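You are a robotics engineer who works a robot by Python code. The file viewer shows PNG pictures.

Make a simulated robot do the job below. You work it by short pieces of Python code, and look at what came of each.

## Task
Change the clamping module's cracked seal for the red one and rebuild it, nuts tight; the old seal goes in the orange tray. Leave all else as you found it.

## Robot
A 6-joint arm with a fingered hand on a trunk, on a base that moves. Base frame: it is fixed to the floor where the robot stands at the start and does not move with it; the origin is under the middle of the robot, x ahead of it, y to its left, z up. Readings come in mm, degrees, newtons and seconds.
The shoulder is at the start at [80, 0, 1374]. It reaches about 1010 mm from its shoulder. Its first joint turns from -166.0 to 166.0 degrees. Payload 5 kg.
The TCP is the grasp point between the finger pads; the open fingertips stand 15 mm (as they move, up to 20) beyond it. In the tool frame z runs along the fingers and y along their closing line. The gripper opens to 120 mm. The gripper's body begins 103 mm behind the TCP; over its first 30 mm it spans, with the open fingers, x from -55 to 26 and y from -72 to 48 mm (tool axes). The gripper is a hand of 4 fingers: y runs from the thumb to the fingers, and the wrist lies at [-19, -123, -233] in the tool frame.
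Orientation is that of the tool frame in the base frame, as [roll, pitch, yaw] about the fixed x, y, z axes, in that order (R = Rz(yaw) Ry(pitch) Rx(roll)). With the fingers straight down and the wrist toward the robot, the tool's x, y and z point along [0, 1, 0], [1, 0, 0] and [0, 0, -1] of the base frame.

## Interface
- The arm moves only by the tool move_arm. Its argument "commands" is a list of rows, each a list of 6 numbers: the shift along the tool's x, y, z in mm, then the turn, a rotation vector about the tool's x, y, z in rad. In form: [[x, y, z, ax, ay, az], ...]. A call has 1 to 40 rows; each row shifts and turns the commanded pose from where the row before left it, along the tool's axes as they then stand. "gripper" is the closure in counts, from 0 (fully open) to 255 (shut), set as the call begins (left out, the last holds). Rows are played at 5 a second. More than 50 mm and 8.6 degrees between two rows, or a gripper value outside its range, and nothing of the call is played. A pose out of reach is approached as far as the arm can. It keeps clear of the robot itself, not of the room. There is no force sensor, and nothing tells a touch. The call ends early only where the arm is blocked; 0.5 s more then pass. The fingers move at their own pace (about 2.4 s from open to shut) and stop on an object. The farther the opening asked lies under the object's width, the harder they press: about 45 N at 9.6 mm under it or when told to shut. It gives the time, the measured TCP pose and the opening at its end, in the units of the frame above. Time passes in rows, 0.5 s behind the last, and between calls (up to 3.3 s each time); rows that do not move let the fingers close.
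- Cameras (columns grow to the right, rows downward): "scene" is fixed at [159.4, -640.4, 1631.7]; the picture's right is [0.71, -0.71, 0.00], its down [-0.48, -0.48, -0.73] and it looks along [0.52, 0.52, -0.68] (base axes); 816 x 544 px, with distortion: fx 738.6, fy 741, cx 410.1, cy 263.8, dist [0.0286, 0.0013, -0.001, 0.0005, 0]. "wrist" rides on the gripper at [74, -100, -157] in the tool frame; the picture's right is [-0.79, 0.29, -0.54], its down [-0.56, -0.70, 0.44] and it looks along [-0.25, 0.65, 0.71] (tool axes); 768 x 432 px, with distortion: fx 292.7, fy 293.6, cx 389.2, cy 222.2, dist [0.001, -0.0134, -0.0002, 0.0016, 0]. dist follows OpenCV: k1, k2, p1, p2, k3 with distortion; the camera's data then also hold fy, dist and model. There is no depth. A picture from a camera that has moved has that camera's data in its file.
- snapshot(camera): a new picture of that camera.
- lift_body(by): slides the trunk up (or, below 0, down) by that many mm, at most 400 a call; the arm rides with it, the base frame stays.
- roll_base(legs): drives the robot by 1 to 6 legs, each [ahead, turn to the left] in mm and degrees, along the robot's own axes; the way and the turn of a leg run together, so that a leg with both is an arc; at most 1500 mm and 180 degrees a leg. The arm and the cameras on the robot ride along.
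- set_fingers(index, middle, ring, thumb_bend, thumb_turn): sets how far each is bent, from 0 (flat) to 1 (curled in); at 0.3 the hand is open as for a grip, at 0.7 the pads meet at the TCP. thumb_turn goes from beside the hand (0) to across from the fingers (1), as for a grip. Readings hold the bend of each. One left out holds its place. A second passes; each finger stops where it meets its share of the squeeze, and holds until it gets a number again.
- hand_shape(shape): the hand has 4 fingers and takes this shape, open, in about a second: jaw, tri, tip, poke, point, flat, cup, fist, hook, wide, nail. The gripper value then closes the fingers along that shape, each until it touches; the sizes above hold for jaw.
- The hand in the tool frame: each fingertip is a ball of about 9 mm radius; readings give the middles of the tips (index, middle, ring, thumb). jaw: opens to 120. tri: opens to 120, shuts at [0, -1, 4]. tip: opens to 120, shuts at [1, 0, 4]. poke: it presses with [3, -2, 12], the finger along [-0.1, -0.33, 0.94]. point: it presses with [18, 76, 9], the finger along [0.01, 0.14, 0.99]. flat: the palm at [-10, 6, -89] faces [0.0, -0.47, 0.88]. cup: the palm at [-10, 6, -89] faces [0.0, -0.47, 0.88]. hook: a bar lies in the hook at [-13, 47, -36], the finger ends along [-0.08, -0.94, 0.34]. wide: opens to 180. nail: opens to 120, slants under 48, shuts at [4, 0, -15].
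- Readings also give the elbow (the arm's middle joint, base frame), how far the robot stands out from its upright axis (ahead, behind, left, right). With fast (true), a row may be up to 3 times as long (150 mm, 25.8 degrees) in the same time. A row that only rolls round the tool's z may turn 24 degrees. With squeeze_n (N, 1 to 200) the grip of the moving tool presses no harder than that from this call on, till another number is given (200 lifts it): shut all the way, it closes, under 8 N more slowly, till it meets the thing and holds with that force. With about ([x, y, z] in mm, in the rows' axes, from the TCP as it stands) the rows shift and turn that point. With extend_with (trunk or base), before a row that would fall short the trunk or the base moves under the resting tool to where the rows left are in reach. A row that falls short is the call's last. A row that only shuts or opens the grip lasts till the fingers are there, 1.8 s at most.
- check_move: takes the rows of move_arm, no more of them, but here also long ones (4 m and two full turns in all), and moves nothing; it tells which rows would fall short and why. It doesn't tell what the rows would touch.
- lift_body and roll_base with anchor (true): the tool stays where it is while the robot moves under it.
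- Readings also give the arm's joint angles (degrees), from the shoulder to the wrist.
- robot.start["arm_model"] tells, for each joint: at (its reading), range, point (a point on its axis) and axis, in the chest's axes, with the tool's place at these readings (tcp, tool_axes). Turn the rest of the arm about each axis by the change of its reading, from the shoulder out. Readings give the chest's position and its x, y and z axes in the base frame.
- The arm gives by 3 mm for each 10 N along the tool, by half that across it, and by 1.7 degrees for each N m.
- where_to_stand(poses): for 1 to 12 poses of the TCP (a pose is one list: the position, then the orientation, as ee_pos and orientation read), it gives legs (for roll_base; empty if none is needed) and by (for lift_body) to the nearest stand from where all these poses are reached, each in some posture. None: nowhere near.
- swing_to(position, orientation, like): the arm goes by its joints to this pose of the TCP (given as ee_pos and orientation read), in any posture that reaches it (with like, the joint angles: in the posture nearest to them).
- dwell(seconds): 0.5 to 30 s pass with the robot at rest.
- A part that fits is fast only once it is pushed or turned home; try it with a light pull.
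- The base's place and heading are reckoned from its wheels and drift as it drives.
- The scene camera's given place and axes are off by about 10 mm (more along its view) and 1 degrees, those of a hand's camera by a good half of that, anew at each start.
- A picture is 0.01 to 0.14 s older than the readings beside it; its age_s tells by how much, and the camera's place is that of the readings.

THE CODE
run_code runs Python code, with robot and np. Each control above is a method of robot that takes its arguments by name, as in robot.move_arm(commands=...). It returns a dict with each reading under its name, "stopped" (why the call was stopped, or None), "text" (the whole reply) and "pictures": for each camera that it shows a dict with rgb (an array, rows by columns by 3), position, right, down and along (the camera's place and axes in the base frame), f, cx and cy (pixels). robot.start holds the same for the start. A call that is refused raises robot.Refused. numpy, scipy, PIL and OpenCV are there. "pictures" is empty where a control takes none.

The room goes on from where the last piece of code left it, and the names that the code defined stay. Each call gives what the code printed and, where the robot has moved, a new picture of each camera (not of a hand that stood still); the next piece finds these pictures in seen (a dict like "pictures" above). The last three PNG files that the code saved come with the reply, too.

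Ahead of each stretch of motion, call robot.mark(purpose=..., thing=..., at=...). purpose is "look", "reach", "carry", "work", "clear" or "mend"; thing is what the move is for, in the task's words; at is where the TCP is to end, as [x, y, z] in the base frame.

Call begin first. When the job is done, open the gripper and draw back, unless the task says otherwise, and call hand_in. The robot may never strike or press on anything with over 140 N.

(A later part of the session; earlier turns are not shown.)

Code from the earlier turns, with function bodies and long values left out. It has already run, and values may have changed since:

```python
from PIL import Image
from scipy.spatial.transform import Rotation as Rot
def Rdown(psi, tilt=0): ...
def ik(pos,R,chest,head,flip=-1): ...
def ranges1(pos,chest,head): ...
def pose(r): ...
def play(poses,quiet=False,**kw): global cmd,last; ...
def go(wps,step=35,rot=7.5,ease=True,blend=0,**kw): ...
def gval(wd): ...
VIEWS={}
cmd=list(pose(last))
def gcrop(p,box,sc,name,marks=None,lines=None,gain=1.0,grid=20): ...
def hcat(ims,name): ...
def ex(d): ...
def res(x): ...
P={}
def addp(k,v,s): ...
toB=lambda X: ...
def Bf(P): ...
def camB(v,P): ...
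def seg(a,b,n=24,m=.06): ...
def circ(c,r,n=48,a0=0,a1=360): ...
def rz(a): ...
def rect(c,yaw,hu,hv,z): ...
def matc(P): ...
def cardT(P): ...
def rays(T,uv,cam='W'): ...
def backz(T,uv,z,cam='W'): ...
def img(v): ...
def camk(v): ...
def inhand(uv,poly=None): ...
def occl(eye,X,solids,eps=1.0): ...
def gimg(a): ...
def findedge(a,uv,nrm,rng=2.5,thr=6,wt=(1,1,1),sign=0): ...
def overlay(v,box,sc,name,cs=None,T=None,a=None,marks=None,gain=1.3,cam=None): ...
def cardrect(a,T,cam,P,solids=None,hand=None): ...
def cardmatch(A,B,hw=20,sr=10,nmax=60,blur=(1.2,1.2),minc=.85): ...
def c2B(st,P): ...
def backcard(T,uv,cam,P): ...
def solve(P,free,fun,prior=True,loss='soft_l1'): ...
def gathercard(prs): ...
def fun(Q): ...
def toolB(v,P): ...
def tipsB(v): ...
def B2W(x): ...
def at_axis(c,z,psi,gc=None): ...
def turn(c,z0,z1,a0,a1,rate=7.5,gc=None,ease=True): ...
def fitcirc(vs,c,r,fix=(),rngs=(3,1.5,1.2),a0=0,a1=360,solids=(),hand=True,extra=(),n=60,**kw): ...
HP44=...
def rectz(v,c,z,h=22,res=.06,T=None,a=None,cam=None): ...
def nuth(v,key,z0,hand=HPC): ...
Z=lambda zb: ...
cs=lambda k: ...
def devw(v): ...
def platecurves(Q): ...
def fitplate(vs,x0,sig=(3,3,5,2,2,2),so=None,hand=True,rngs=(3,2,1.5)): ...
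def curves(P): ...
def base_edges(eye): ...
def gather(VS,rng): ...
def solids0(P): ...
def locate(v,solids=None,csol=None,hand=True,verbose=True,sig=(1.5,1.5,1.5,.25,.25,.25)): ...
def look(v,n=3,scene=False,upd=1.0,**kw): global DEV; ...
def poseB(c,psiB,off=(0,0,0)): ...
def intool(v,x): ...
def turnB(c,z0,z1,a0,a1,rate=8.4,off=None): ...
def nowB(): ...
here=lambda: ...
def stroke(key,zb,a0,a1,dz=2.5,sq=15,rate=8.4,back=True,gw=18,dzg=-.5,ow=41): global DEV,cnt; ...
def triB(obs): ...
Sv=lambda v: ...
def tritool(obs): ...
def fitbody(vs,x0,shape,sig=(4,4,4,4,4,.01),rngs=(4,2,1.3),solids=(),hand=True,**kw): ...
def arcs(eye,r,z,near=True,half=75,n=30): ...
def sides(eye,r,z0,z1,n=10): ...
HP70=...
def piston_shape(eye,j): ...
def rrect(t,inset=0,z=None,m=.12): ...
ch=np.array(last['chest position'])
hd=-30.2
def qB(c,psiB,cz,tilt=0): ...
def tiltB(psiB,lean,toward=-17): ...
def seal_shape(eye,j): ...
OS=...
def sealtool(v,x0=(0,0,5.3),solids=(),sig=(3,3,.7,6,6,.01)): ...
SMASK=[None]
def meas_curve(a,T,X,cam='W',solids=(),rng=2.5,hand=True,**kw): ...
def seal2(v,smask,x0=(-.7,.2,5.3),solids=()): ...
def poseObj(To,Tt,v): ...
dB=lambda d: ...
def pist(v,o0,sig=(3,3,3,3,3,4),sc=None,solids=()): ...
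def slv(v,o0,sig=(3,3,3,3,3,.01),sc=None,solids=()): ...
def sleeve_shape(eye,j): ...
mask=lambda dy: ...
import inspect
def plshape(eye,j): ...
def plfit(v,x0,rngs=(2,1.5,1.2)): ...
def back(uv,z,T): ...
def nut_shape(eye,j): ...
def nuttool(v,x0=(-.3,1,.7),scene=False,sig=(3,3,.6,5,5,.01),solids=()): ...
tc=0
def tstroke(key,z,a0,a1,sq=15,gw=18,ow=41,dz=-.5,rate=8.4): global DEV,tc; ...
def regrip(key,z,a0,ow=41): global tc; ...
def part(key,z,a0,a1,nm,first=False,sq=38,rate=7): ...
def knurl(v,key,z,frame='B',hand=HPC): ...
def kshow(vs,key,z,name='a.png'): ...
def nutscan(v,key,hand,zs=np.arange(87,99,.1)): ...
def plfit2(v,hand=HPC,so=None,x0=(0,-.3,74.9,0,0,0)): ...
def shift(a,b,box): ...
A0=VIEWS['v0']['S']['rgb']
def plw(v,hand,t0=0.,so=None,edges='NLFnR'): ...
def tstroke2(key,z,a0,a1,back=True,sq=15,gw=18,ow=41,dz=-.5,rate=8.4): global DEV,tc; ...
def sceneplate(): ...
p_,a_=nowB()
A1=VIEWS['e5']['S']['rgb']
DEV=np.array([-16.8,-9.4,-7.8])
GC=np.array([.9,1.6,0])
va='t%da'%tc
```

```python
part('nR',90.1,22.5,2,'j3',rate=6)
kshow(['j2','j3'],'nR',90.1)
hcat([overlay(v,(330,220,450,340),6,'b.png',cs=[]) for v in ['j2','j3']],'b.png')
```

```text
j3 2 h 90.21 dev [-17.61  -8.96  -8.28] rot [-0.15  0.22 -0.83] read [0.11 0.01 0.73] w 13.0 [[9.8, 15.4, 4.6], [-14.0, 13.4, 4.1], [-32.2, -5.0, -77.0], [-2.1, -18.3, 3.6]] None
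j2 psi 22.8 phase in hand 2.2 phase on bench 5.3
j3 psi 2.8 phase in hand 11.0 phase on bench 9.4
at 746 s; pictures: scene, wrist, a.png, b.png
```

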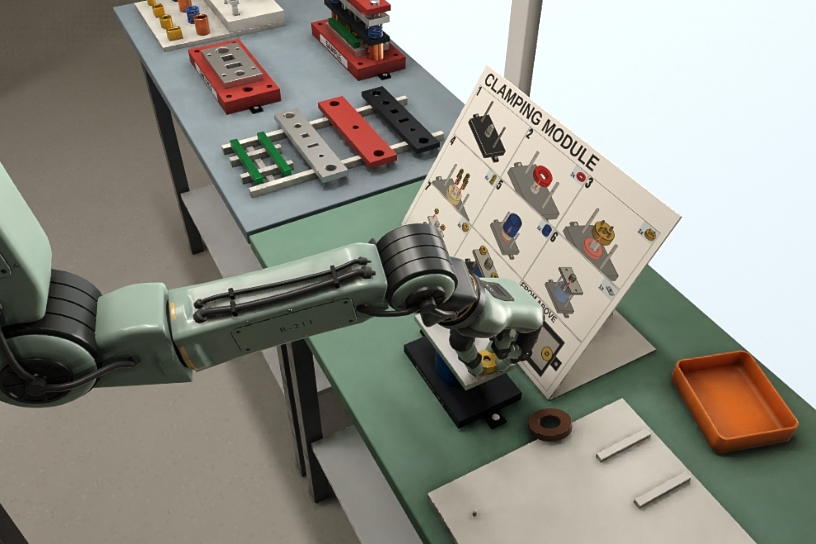

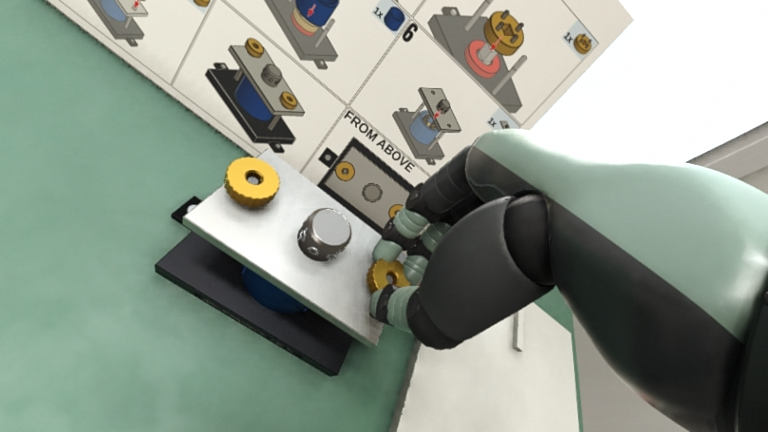

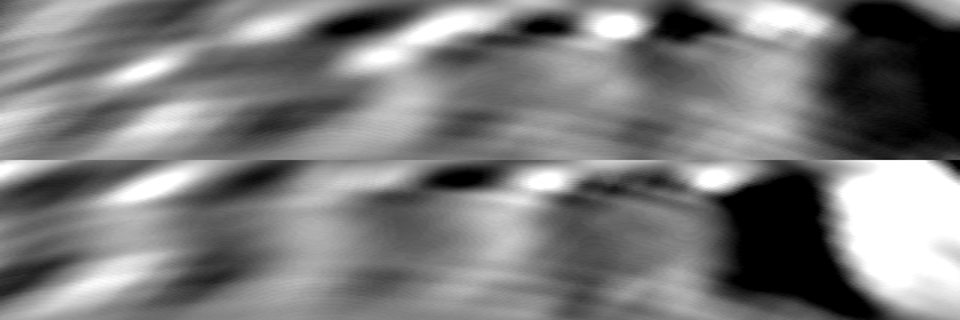

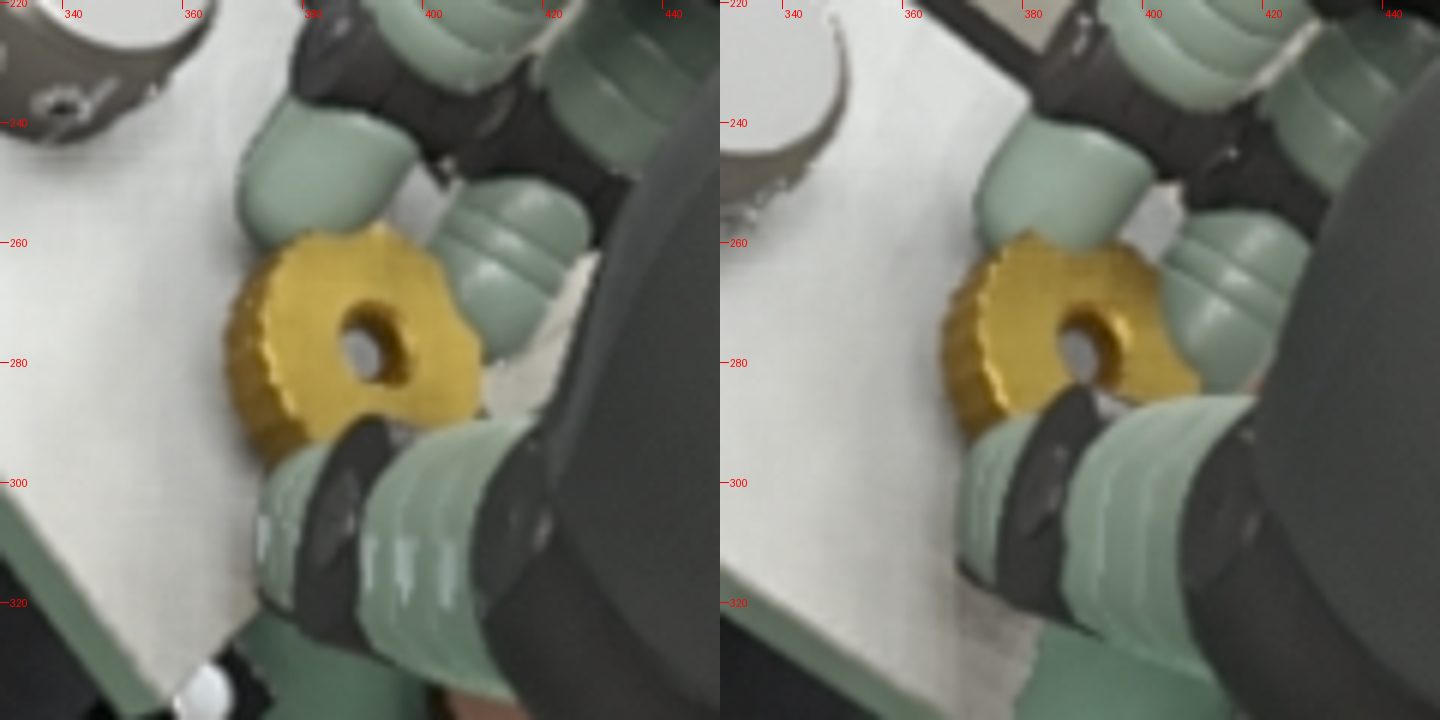

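```python
part('nR',90.1,2,-5.5,'j4',rate=4)
kshow(['j3','j4'],'nR',90.1)
hcat([overlay(v,(330,220,450,340),6,'b.png',cs=[]) for v in ['j3','j4']],'b.png')
```

```text
j4 -5.5 h 90.11 dev [-18.    -9.68  -8.17] rot [-0.31  0.1  -0.8 ] read [-0.08 -0.24  0.73] w 12.5 [[11.7, 16.5, 5.3], [-12.7, 13.8, 3.4], [-32.2, -5.0, -77.0], [-2.1, -18.3, 3.6]] None
j3 psi 2.8 phase in hand 11.0 phase on bench 9.4
j4 psi -4.7 phase in hand 14.9 phase on bench 6.1
at 747 s; pictures: scene, wrist, a.png, b.png
```

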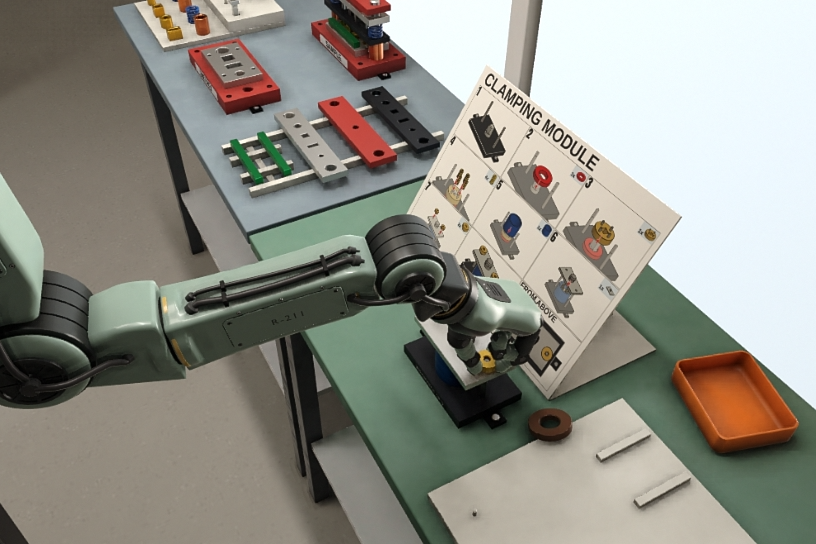

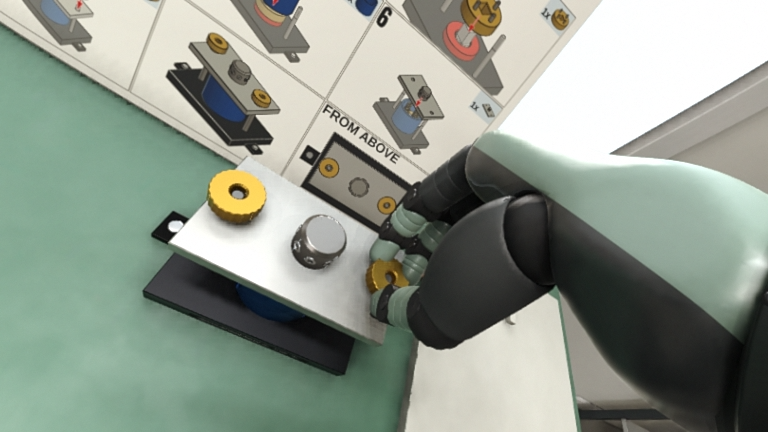

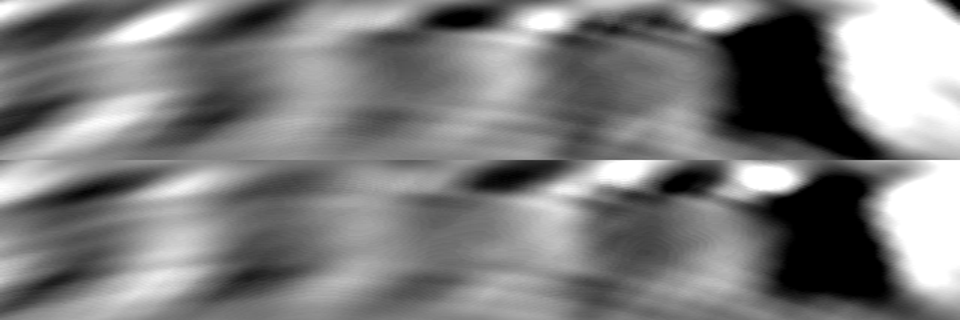

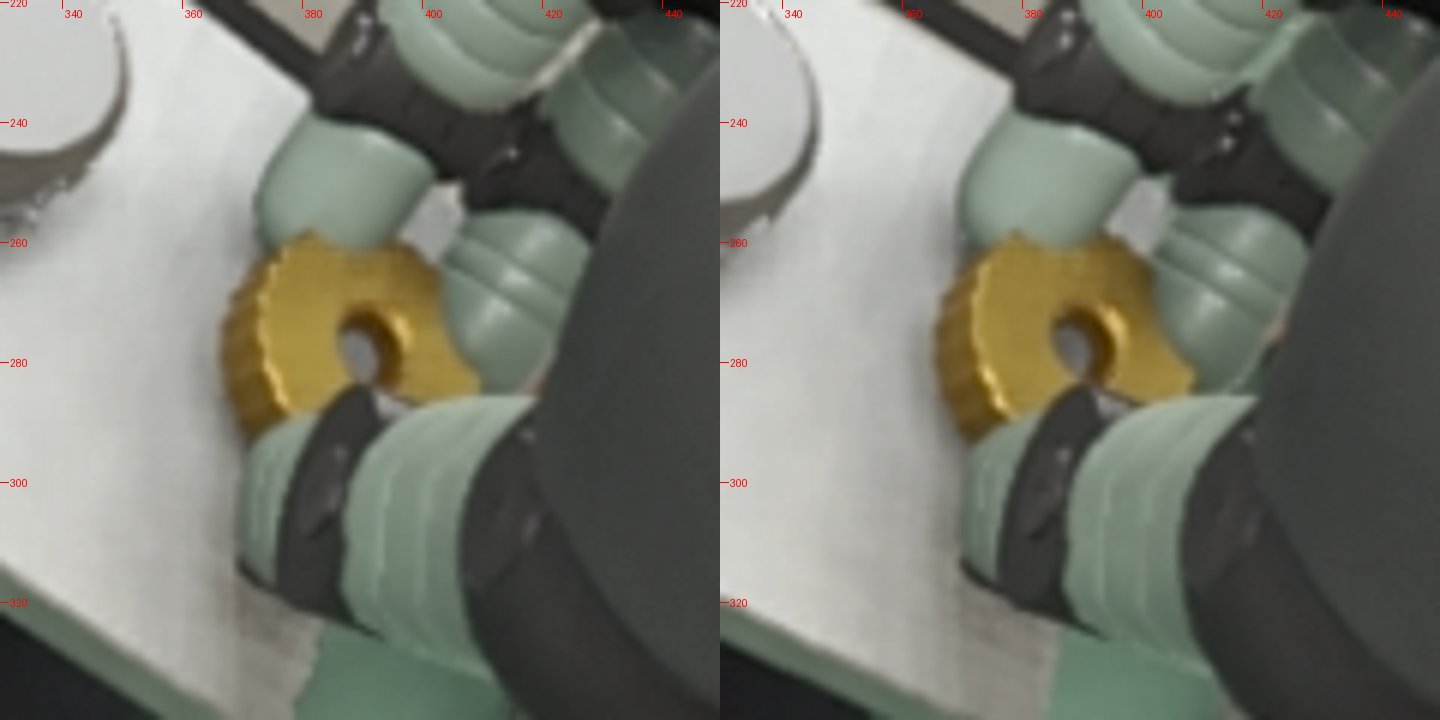

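```python
part('nR',90.1,-5.5,-13,'j5',rate=4)
kshow(['j3','j4','j5'],'nR',90.1)
hcat([overlay(v,(330,220,450,340),6,'b.png',cs=[]) for v in ['j4','j5']],'b.png')
```

```text
j5 -13 h 90.06 dev [-17.92  -9.38  -8.16] rot [-0.23 -0.1  -0.87] read [-0.19 -0.18  0.73] w 11.6 [[11.5, 14.5, 5.1], [-12.0, 14.6, 4.1], [-32.2, -5.0, -77.0], [-2.1, -18.3, 3.6]] None
j3 psi 2.8 phase in hand 11.0 phase on bench 9.4
j4 psi -4.7 phase in hand 14.9 phase on bench 6.1
j5 psi -12.1 phase in hand 3.3 phase on bench 1.8
at 748 s; pictures: scene, wrist, a.png, b.png
```

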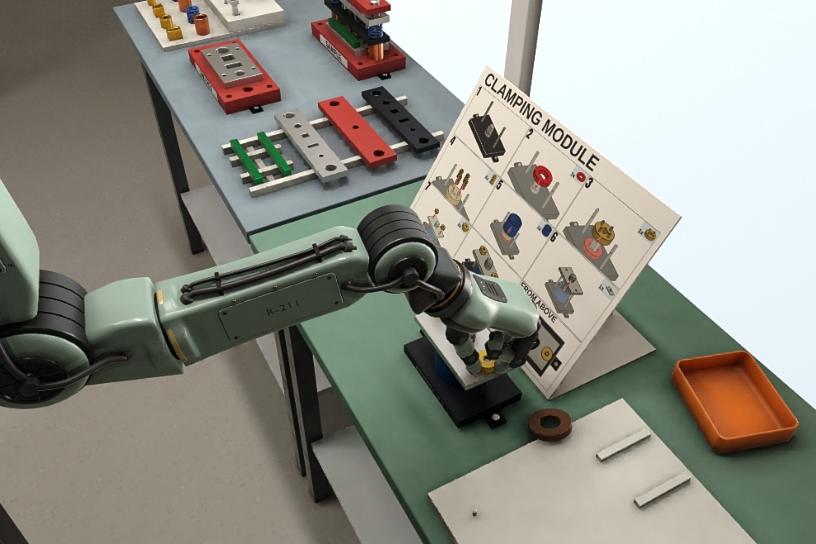

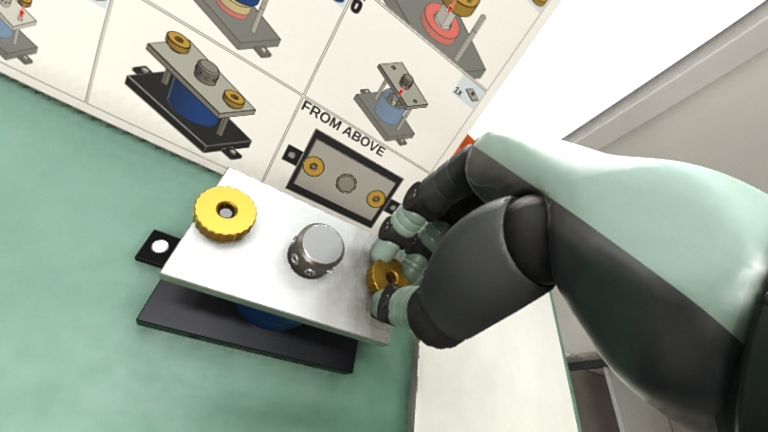

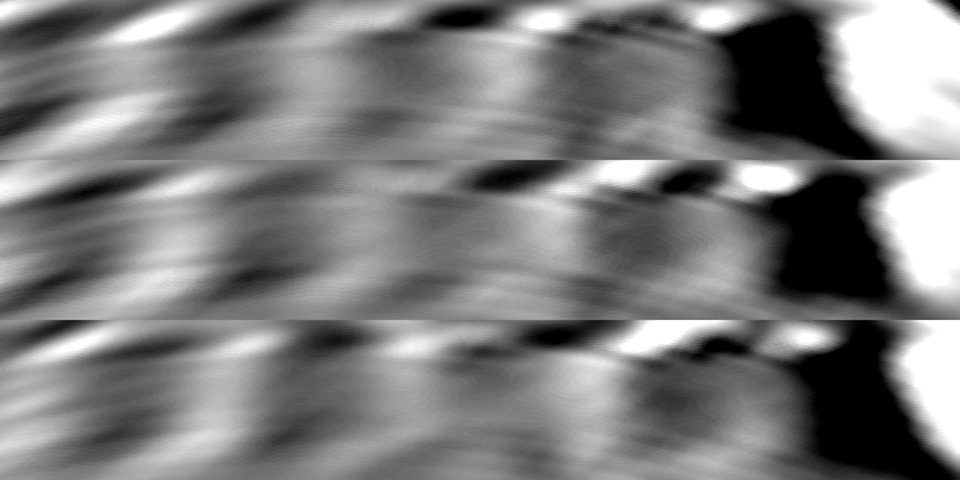

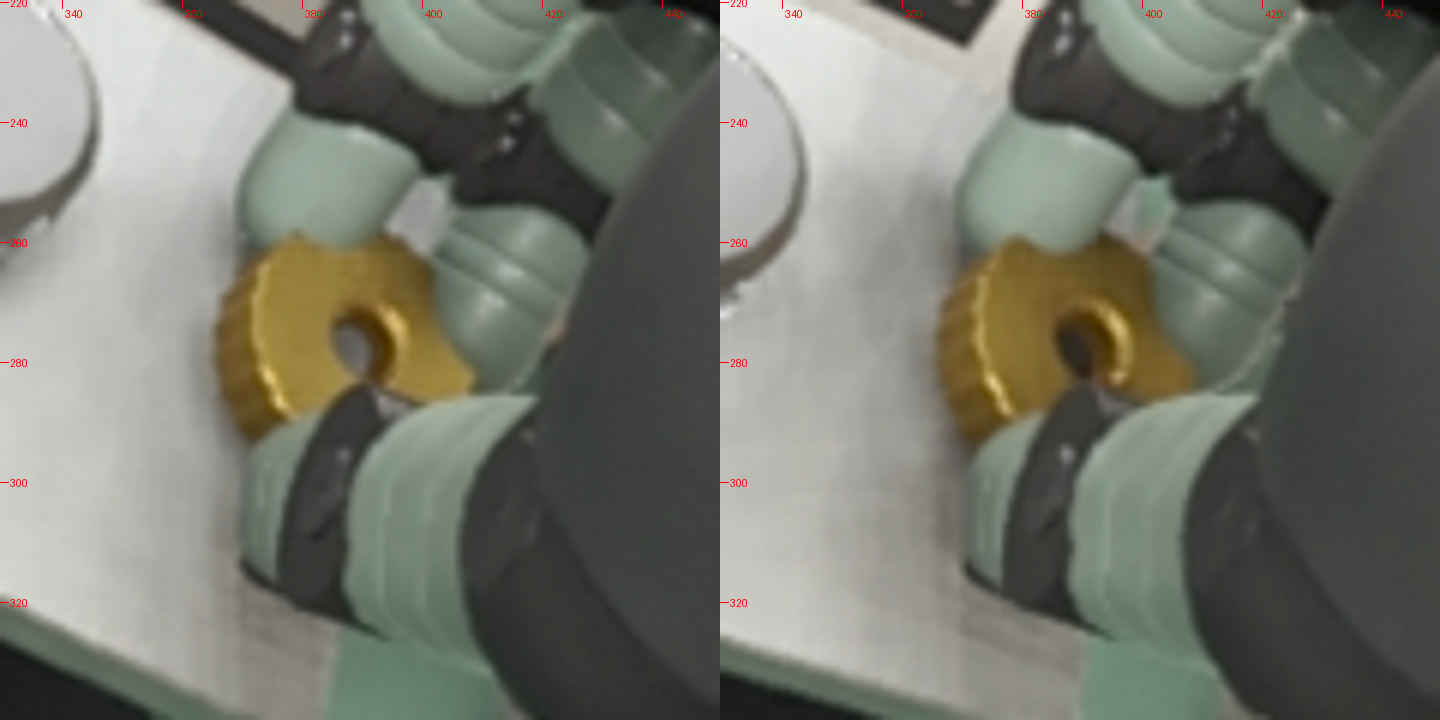

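```python
part('nR',90.0,-13,-24,'j6',rate=5)
kshow(['j4','j5','j6'],'nR',90.1)
hcat([overlay(v,(330,220,450,340),6,'b.png',cs=[]) for v in ['j5','j6']],'b.png')
```

```text
j6 -24 h 90.21 dev [-21.89 -11.36  -7.65] rot [-0.37 -0.01  0.04] read [-0.15 -0.07  0.03] w 10.2 [[14.7, 17.3, 5.4], [-11.8, 5.5, 1.1], [-32.2, -5.0, -77.0], [2.6, -14.8, 2.1]] None
j4 psi -4.7 phase in hand 14.9 phase on bench 6.1
j5 psi -12.1 phase in hand 3.3 phase on bench 1.8
j6 psi -24.0 phase in hand 3.2 phase on bench 6.9
at 749 s; pictures: scene, wrist, a.png, b.png
```

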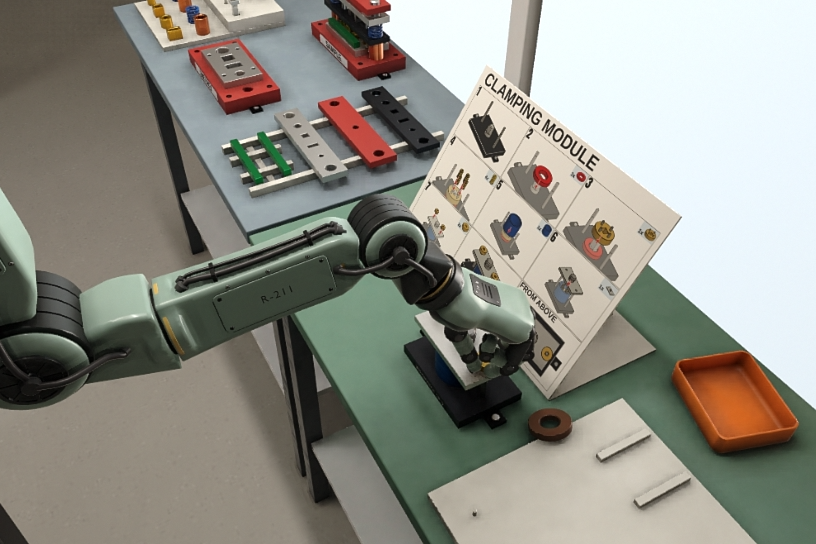

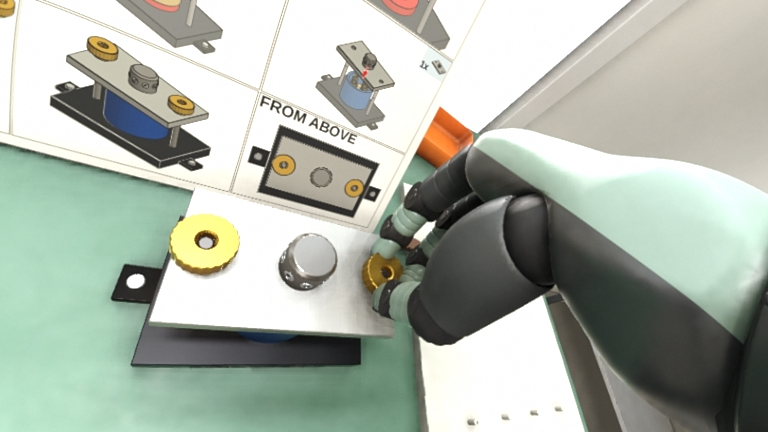

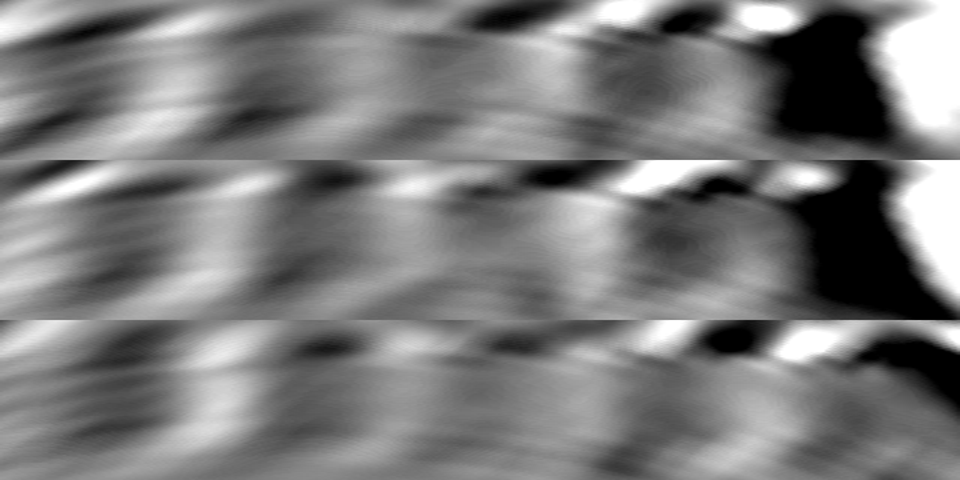

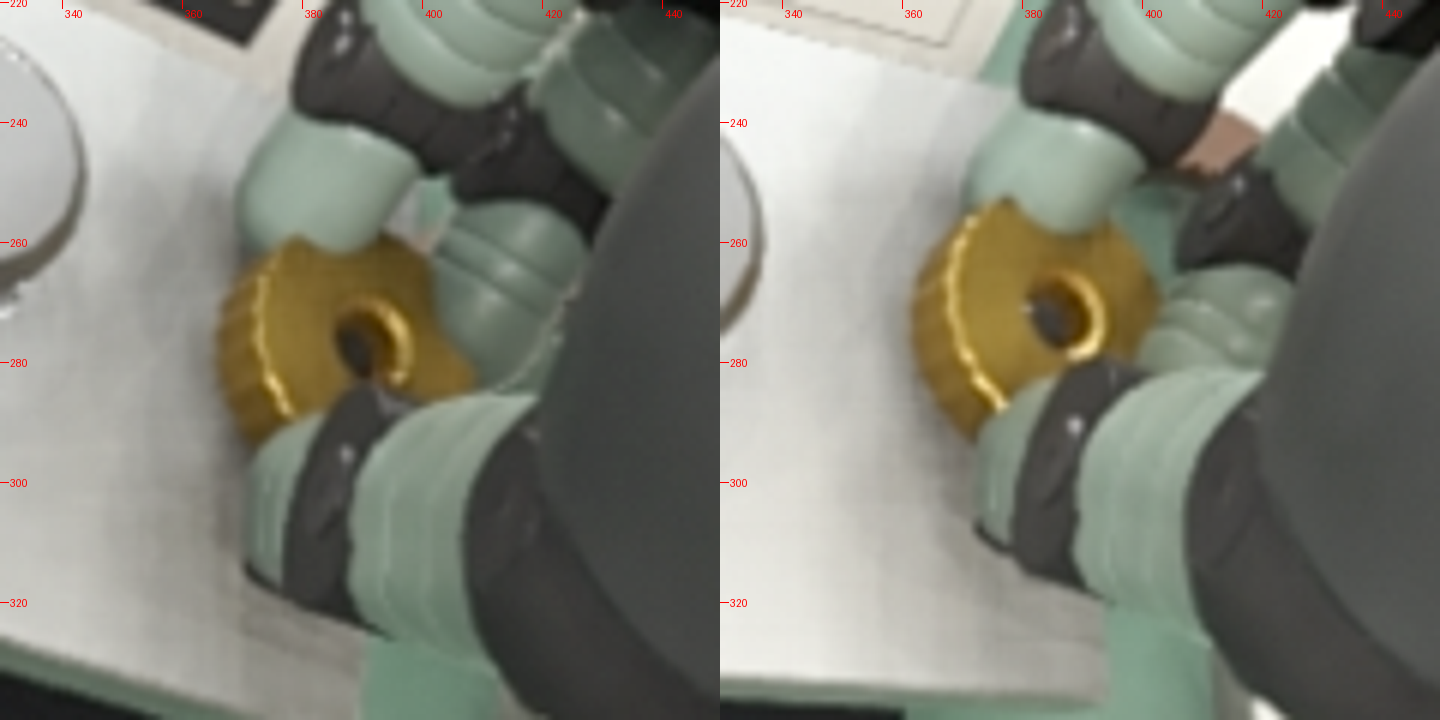

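```python
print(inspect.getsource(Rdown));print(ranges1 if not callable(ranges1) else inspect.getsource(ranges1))
print([(j['range']) for j in robot.start['arm_model']['joints']] if 'joints' in robot.start['arm_model'] else robot.start['arm_model'])
RB=Bf(P)[:3,:3]
def Rpitch(psiB,pit): return Rdown(psiB)@Rot.from_rotvec([np.radians(pit),0,0]).as_matrix()
print(Rpitch(-32,8)[:,1],Rpitch(-32,-8)[:,1],ch,hd)
for cz in (1543,1450,1400,1350,1300,1260):
    print(cz,[None if q is None else q.round(0)[[0,1,3,4,5,6]] for q in [ik(B2W([52.7,-132.8,20]),RB@Rpitch(-32,s*8),np.r_[ch[:2],cz],hd) for s in (1,-1)]+[ik(B2W([280,-220,20]),RB@tiltB(30,l),np.r_[ch[:2],cz],hd) for l in (0,10,18)]])
```

```text
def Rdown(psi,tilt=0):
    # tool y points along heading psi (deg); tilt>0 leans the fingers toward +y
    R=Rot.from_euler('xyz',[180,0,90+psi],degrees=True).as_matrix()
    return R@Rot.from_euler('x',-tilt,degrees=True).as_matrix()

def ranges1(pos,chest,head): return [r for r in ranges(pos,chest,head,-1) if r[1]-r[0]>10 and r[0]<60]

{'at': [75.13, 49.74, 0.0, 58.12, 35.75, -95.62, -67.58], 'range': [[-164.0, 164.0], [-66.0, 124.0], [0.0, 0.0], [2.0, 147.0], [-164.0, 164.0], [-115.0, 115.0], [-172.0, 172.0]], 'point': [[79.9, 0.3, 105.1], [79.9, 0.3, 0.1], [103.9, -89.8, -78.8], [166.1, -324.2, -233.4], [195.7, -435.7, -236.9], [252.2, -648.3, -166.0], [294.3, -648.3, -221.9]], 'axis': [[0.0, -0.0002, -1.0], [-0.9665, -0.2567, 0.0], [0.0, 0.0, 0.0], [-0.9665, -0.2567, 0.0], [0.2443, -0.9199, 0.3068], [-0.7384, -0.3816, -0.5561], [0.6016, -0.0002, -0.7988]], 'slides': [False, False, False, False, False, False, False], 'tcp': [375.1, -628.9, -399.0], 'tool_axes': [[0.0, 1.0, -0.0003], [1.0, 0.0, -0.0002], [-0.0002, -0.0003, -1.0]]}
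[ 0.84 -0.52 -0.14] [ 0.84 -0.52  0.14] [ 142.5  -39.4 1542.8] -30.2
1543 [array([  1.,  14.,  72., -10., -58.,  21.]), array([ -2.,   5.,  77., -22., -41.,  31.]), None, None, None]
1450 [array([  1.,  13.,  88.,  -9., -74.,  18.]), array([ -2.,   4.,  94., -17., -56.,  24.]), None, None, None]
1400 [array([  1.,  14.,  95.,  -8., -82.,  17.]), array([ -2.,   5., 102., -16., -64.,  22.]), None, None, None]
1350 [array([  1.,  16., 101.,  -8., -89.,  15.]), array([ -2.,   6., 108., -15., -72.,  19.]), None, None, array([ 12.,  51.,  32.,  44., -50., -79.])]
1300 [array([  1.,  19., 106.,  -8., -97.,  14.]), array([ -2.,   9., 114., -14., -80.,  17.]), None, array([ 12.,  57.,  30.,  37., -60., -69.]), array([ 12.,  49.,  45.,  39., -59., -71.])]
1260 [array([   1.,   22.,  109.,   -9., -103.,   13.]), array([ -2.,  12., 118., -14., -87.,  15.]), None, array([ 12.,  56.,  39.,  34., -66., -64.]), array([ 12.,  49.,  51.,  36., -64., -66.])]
at 749 s; pictures: none, as the robot has not moved
```

```python
robot.mark(purpose='clear',thing='right nut',at=list(B2W([*P['nR'][:2],119])))
p_,a_=nowB()
play([poseB(p_+[0,0,h],a_) for h in (4,12,22,28)],gripper=gval(56),squeeze_n=12,quiet=True)
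def poseR(c,Rb,off=(0,0,0)):
    R=RB@Rb;return B2W(c)-R@np.array(off,float)-DEV,R
RS=Rdown(-32,8)
robot.mark(purpose='mend',thing='old seal',at=list(B2W([52.7,-132.8,20])))
go([poseR([30,-115,120],Rdown(-29,4)),poseR([50,-134,105],RS)],step=26,blend=12,gripper=gval(70))
look('A0',n=4,scene=True,hand=HP70)
A1=VIEWS['A0']['S']['rgb']
for nm,bx in [('nutL',(429,293,457,319)),('nutR',(472,346,501,372)),('plateL corner',(410,305,428,328))]:
    try: print(nm,shift(A0,A1,bx))
    except Exception as e: print(nm,'-')
Image.fromarray(img('A0')).resize((1536,864),Image.BICUBIC).save('a.png')
```

```text
t 752.1 pos [ 684.3 -376.8  928.2] psi -48.4 dpos [-16.87  -8.74  -7.67] drot [-0.06  0.3   0.23] w 67.8 tips [[10.9, 44.3, 5.1], [-10.6, 43.8, 5.2], [-32.9, -7.6, -65.7], [0.5, -45.0, 3.9]] q [-1.7, 3.6, 0.0, 93.3, -17.2, -55.2, 24.2] chest [142.8, -37.4, 1543.4]
A0 dev [-17.26  -7.05  -8.05] [ 0.08 -0.18 -0.25] vs reading [ 0.83 -1.56  0.16] sd [0.05 0.14 0.08] n 88 36 med 0.05 TCP_B [  49.68 -132.26  105.35]
nutL (array([-0.56,  0.29], dtype=float32), 0.939)
nutR (array([0.07, 0.03], dtype=float32), 0.994)
plateL corner (array([0.26, 0.04], dtype=float32), 0.965)
at 752 s; pictures: scene, wrist, a.png
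```

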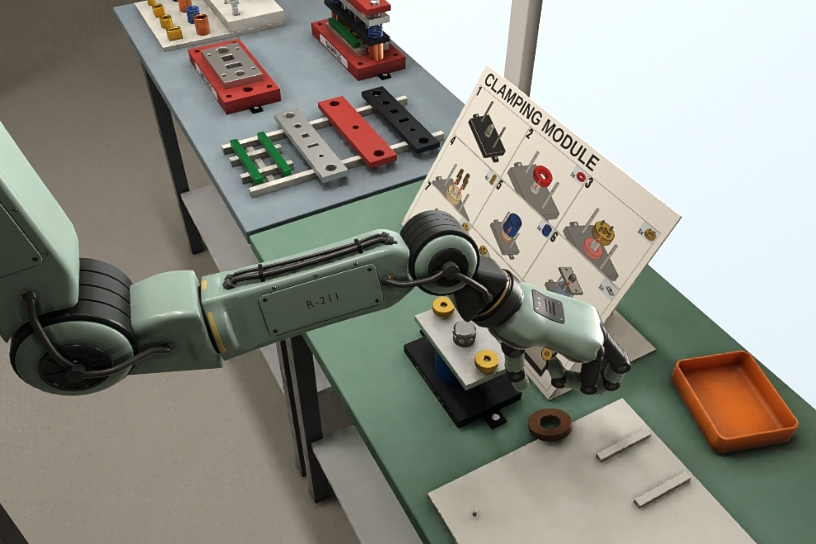

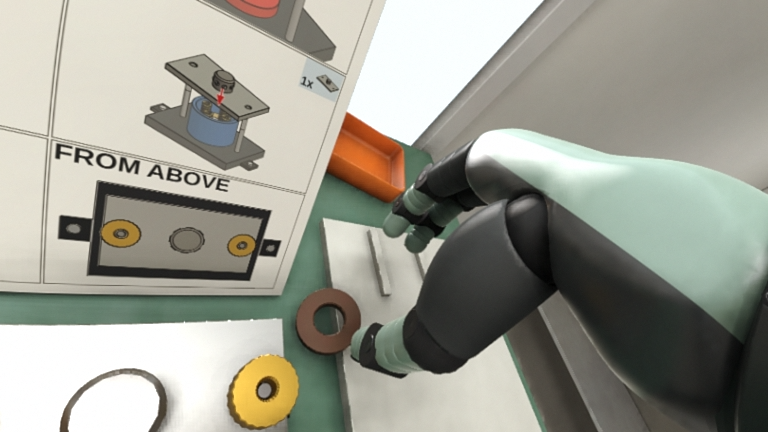

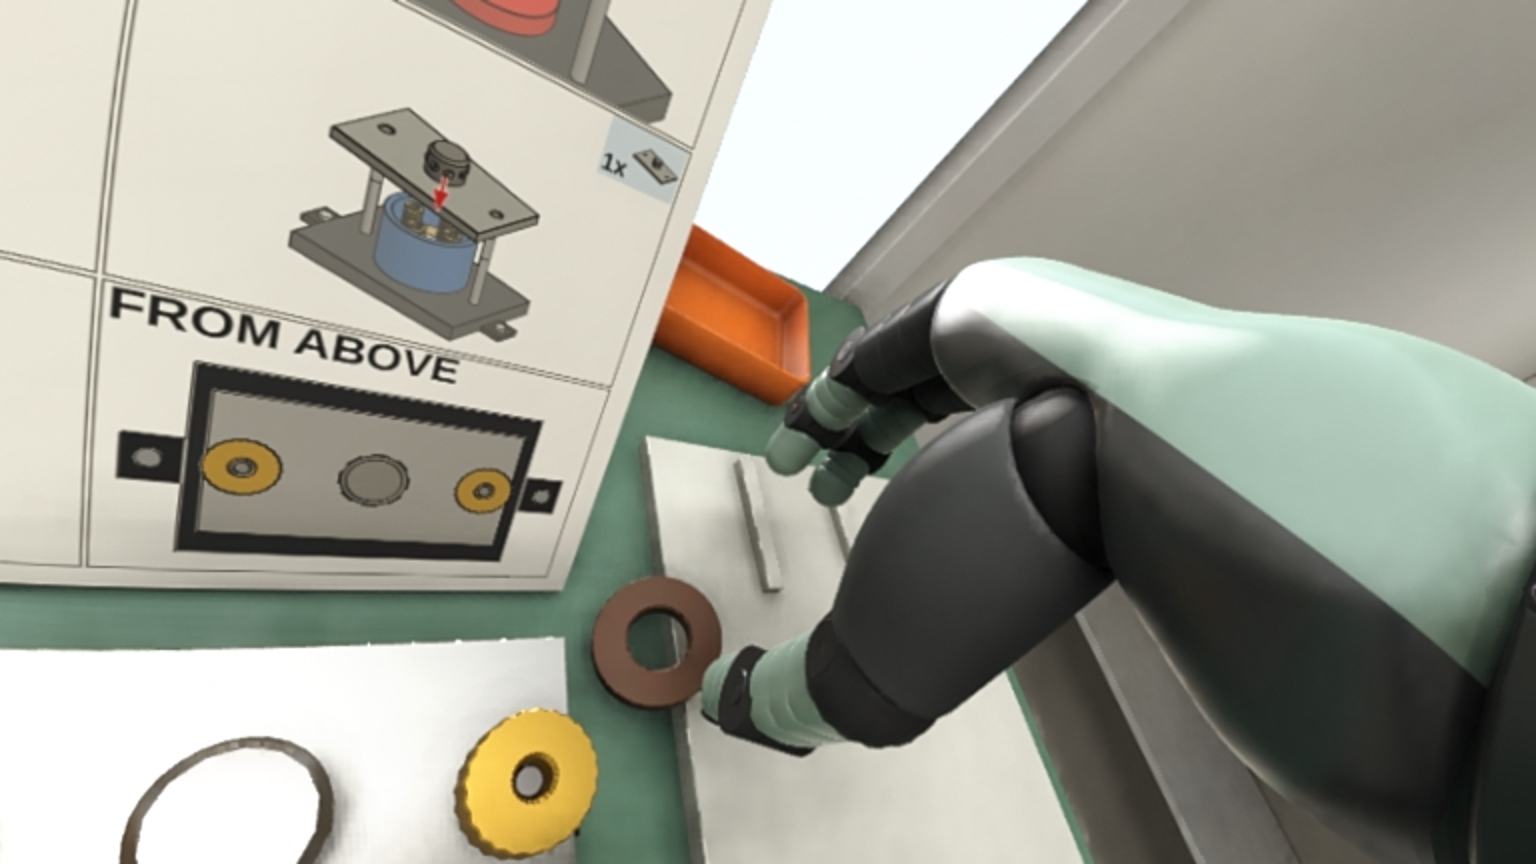

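```python
r=robot.lift_body(by=-270,anchor=True);last=r
print(r['text'])
p,R=pose(r);print(p-cmd[0],np.degrees(Rot.from_matrix(R@cmd[1].T).as_rotvec()))
```

```text
t: 756.4
ee_pos: [684.1, -376.8, 928.6]
orientation: [172.1, 0.3, 41.6]
width: 67.8
shape: tri
bend: [0.47, 0.47, 0.95, 0.48, 1.0]
fingertips: [[10.9, 44.3, 5.1], [-10.6, 43.8, 5.2], [-32.9, -7.6, -65.7], [0.5, -45.0, 3.9]]
joint angles: [-1.7, 18.3, 0.0, 123.3, -14.3, -98.3, 12.1]
elbow: [353.9, -159.3, 900.3]
trunk travel left (down, up): [-553.0, 287.0]
robot x, y, heading: [143.2, -40.6, -30.2]
stands out: [711.0, 296.0, 338.0, 338.0]
chest position: [142.9, -40.0, 1273.8]
chest axes: [[0.8642, -0.5032, 0.0], [0.5032, 0.8642, 0.0], [0.0, 0.0, 1.0]]
[-17.07  -8.74  -7.27] [-0.13  0.23  0.23]
at 756 s; pictures: scene, wrist
```

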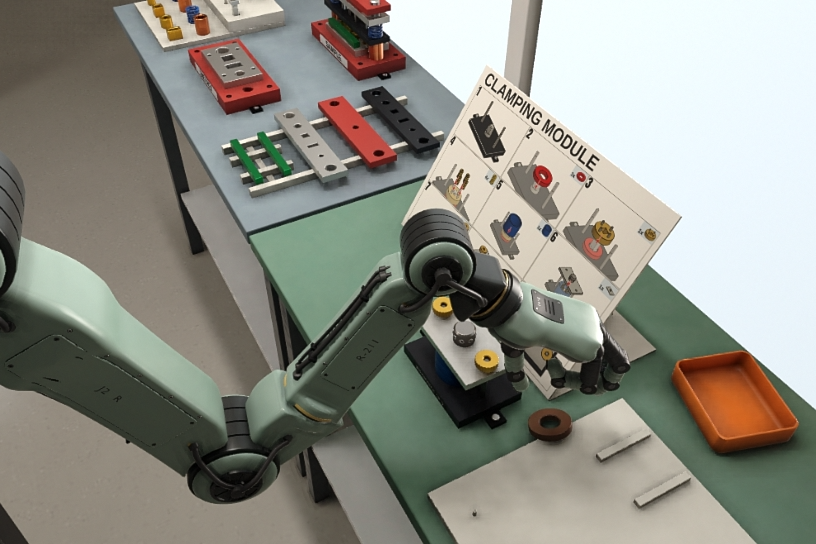

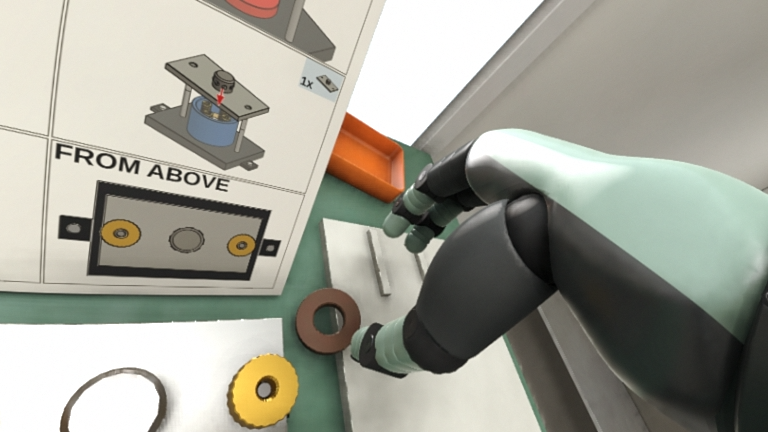

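```python
ch=np.array(last['chest position'])
SMASK[0]=None
os_=fitbody(['A0',Sv('A0')],OS,seal_shape,sig=(3,3,3,5,5,.01),rngs=(2.5,1.5,1.2),hand=HP70);print(os_,fitbody.info)
To=ex(os_);SC=(To@np.r_[0,0,-5,1])[:3];print('mid centre',SC)
# tips' midpoint (tool z 4.5) goes over the seal's middle
go([poseR([SC[0],SC[1],52],RS,(0,0,4.5))],step=18)
look('A1',n=3,scene=True,hand=HP70)
o=fitbody(['A1'],os_,seal_shape,sig=(3,3,.3,1,1,.01),rngs=(2.5,1.5,1.2),hand=HP70);print(o,fitbody.info)
overlay('A1',(180,170,480,432),4,'a.png',cs=fitbody.cs(0))
gcrop(VIEWS['A1']['S']['rgb'],(420,290,660,470),5,'b.png',gain=1.3)
```

```text
[  53.09 -130.54   17.2   -19.81   -0.      0.  ] ([47, 29, 18, 10, 59, 27, 28], 0.23, array([0.05, 0.04, 0.09, 0.22, 0.23, 0.01]))
mid centre [  53.09 -132.23   12.49]
t 757.6 pos [ 687.3 -377.2  876.5] psi -48.4 dpos [-16.68  -8.66 -10.48] drot [-0.13  0.23  0.23] w 67.8 tips [[10.9, 44.3, 5.1], [-10.6, 43.8, 5.2], [-32.9, -7.6, -65.7], [0.5, -45.0, 3.9]] q [-1.8, 13.8, 0.0, 119.2, -14.2, -90.1, 14.2] chest [142.9, -40.0, 1274.2]
A1 dev [-17.4   -7.54  -8.78] [ 0.07 -0.16 -0.26] vs reading [ 0.2  -1.07 -1.86] sd [0.04 0.12 0.07] n 84 29 med 0.07 TCP_B [  52.56 -132.42   55.72]
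[  53.44 -130.69   17.09  -20.37    0.25    0.  ] ([35, 27, 9, 8], 0.34, array([0.11, 0.16, 0.24, 0.46, 0.47, 0.01]))
at 758 s; pictures: scene, wrist, a.png, b.png
```

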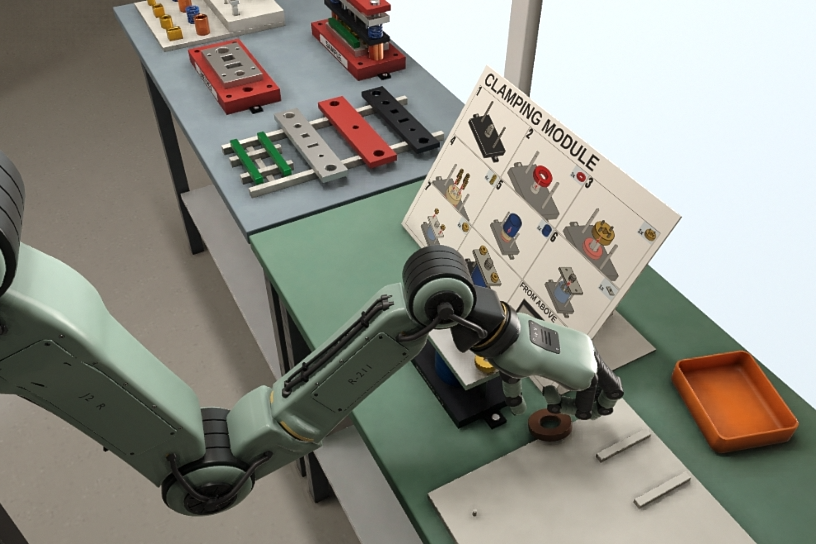

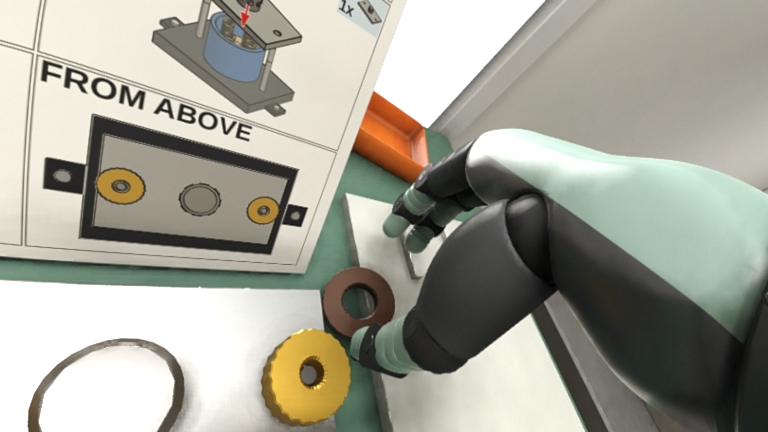

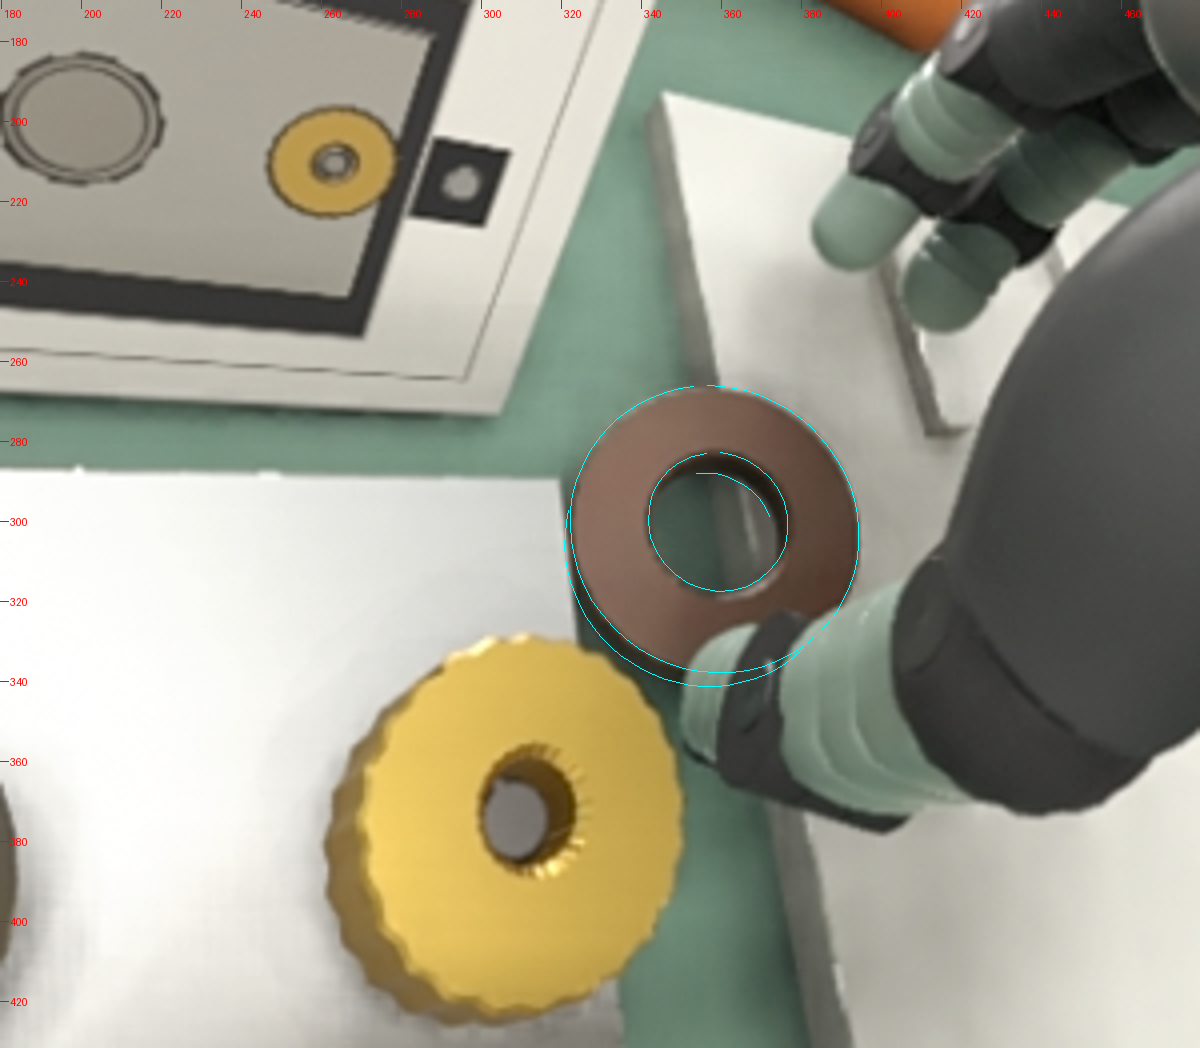

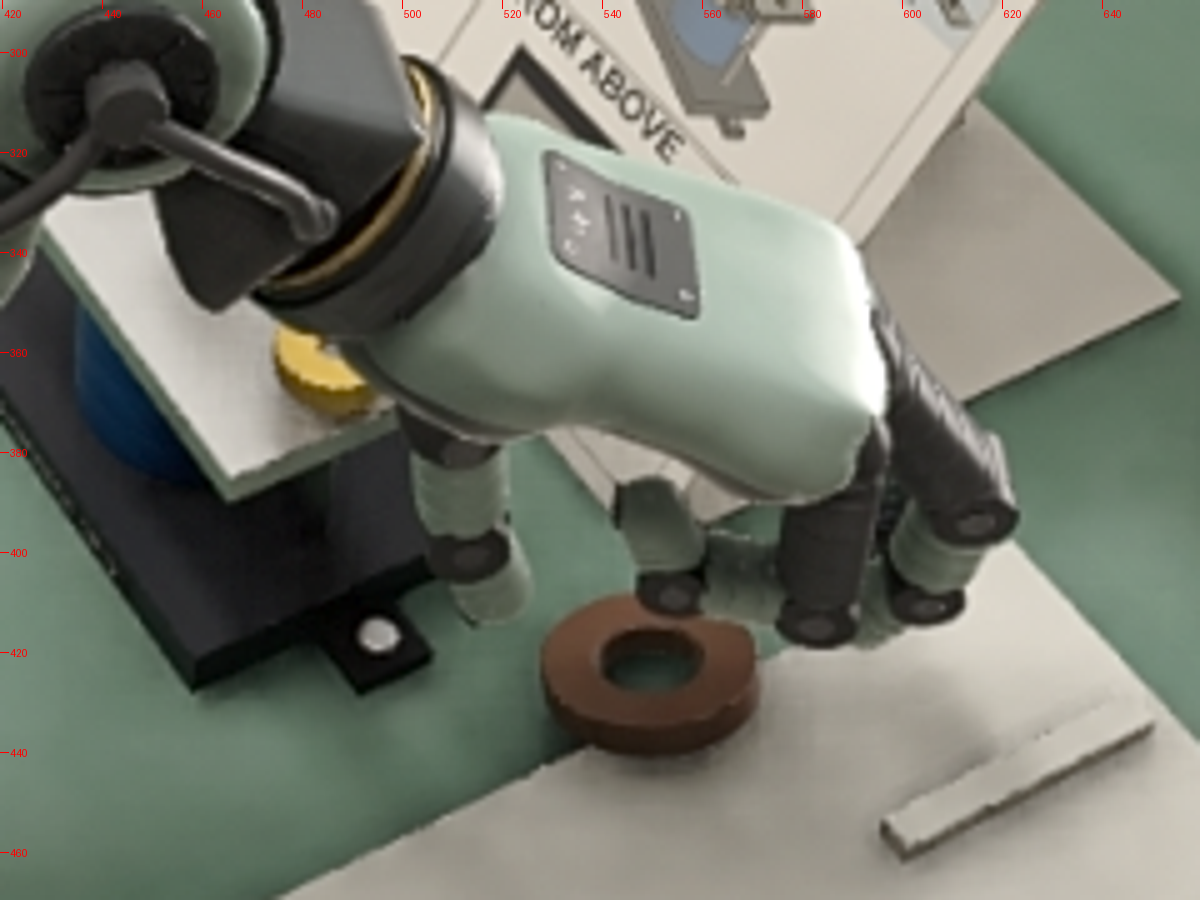

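```python
SC=np.array([53.2,-132.3,12.5])
go([poseR([SC[0],SC[1],19],RS,(0,.8,4.5))],step=14,quiet=True)
look('A2',n=3,scene=True,hand=HP70)
T=toolB('A2',P);print('mid',(T@np.r_[0,.8,4.5,1])[:3],'tips',[(T@np.r_[t,1])[:3] for t in last['fingertips']])
o=fitbody(['A2'],os_,seal_shape,sig=(3,3,.3,1,1,.01),rngs=(2.5,1.5,1.2),hand=HP70);print(o,fitbody.info,intool('A2',SC))
overlay('A2',(280,180,480,400),5,'a.png',cs=fitbody.cs(0))
gcrop(VIEWS['A2']['S']['rgb'],(440,320,660,480),5,'b.png',gain=1.3)
```

```text
A2 dev [-17.25  -7.12  -7.32] [ 0.1  -0.22 -0.26] vs reading [ 0.94 -0.11 -0.4 ] sd [0.03 0.11 0.07] n 74 23 med 0.08 TCP_B [  52.01 -131.1    24.81]
mid [  53.2  -131.86   20.46] tips [array([  95.66, -145.3 ,   25.8 ]), array([  83.93, -163.32,   25.72]), array([  20.76, -150.11,   88.98]), array([  14.81, -107.52,   14.75])]
[  52.73 -129.82   17.31  -21.1     0.16    0.  ] ([20, 25, 1], 0.13, array([0.15, 0.23, 0.27, 0.43, 0.51, 0.01])) [-0.34 -0.07 12.42]
at 759 s; pictures: scene, wrist, a.png, b.png
```

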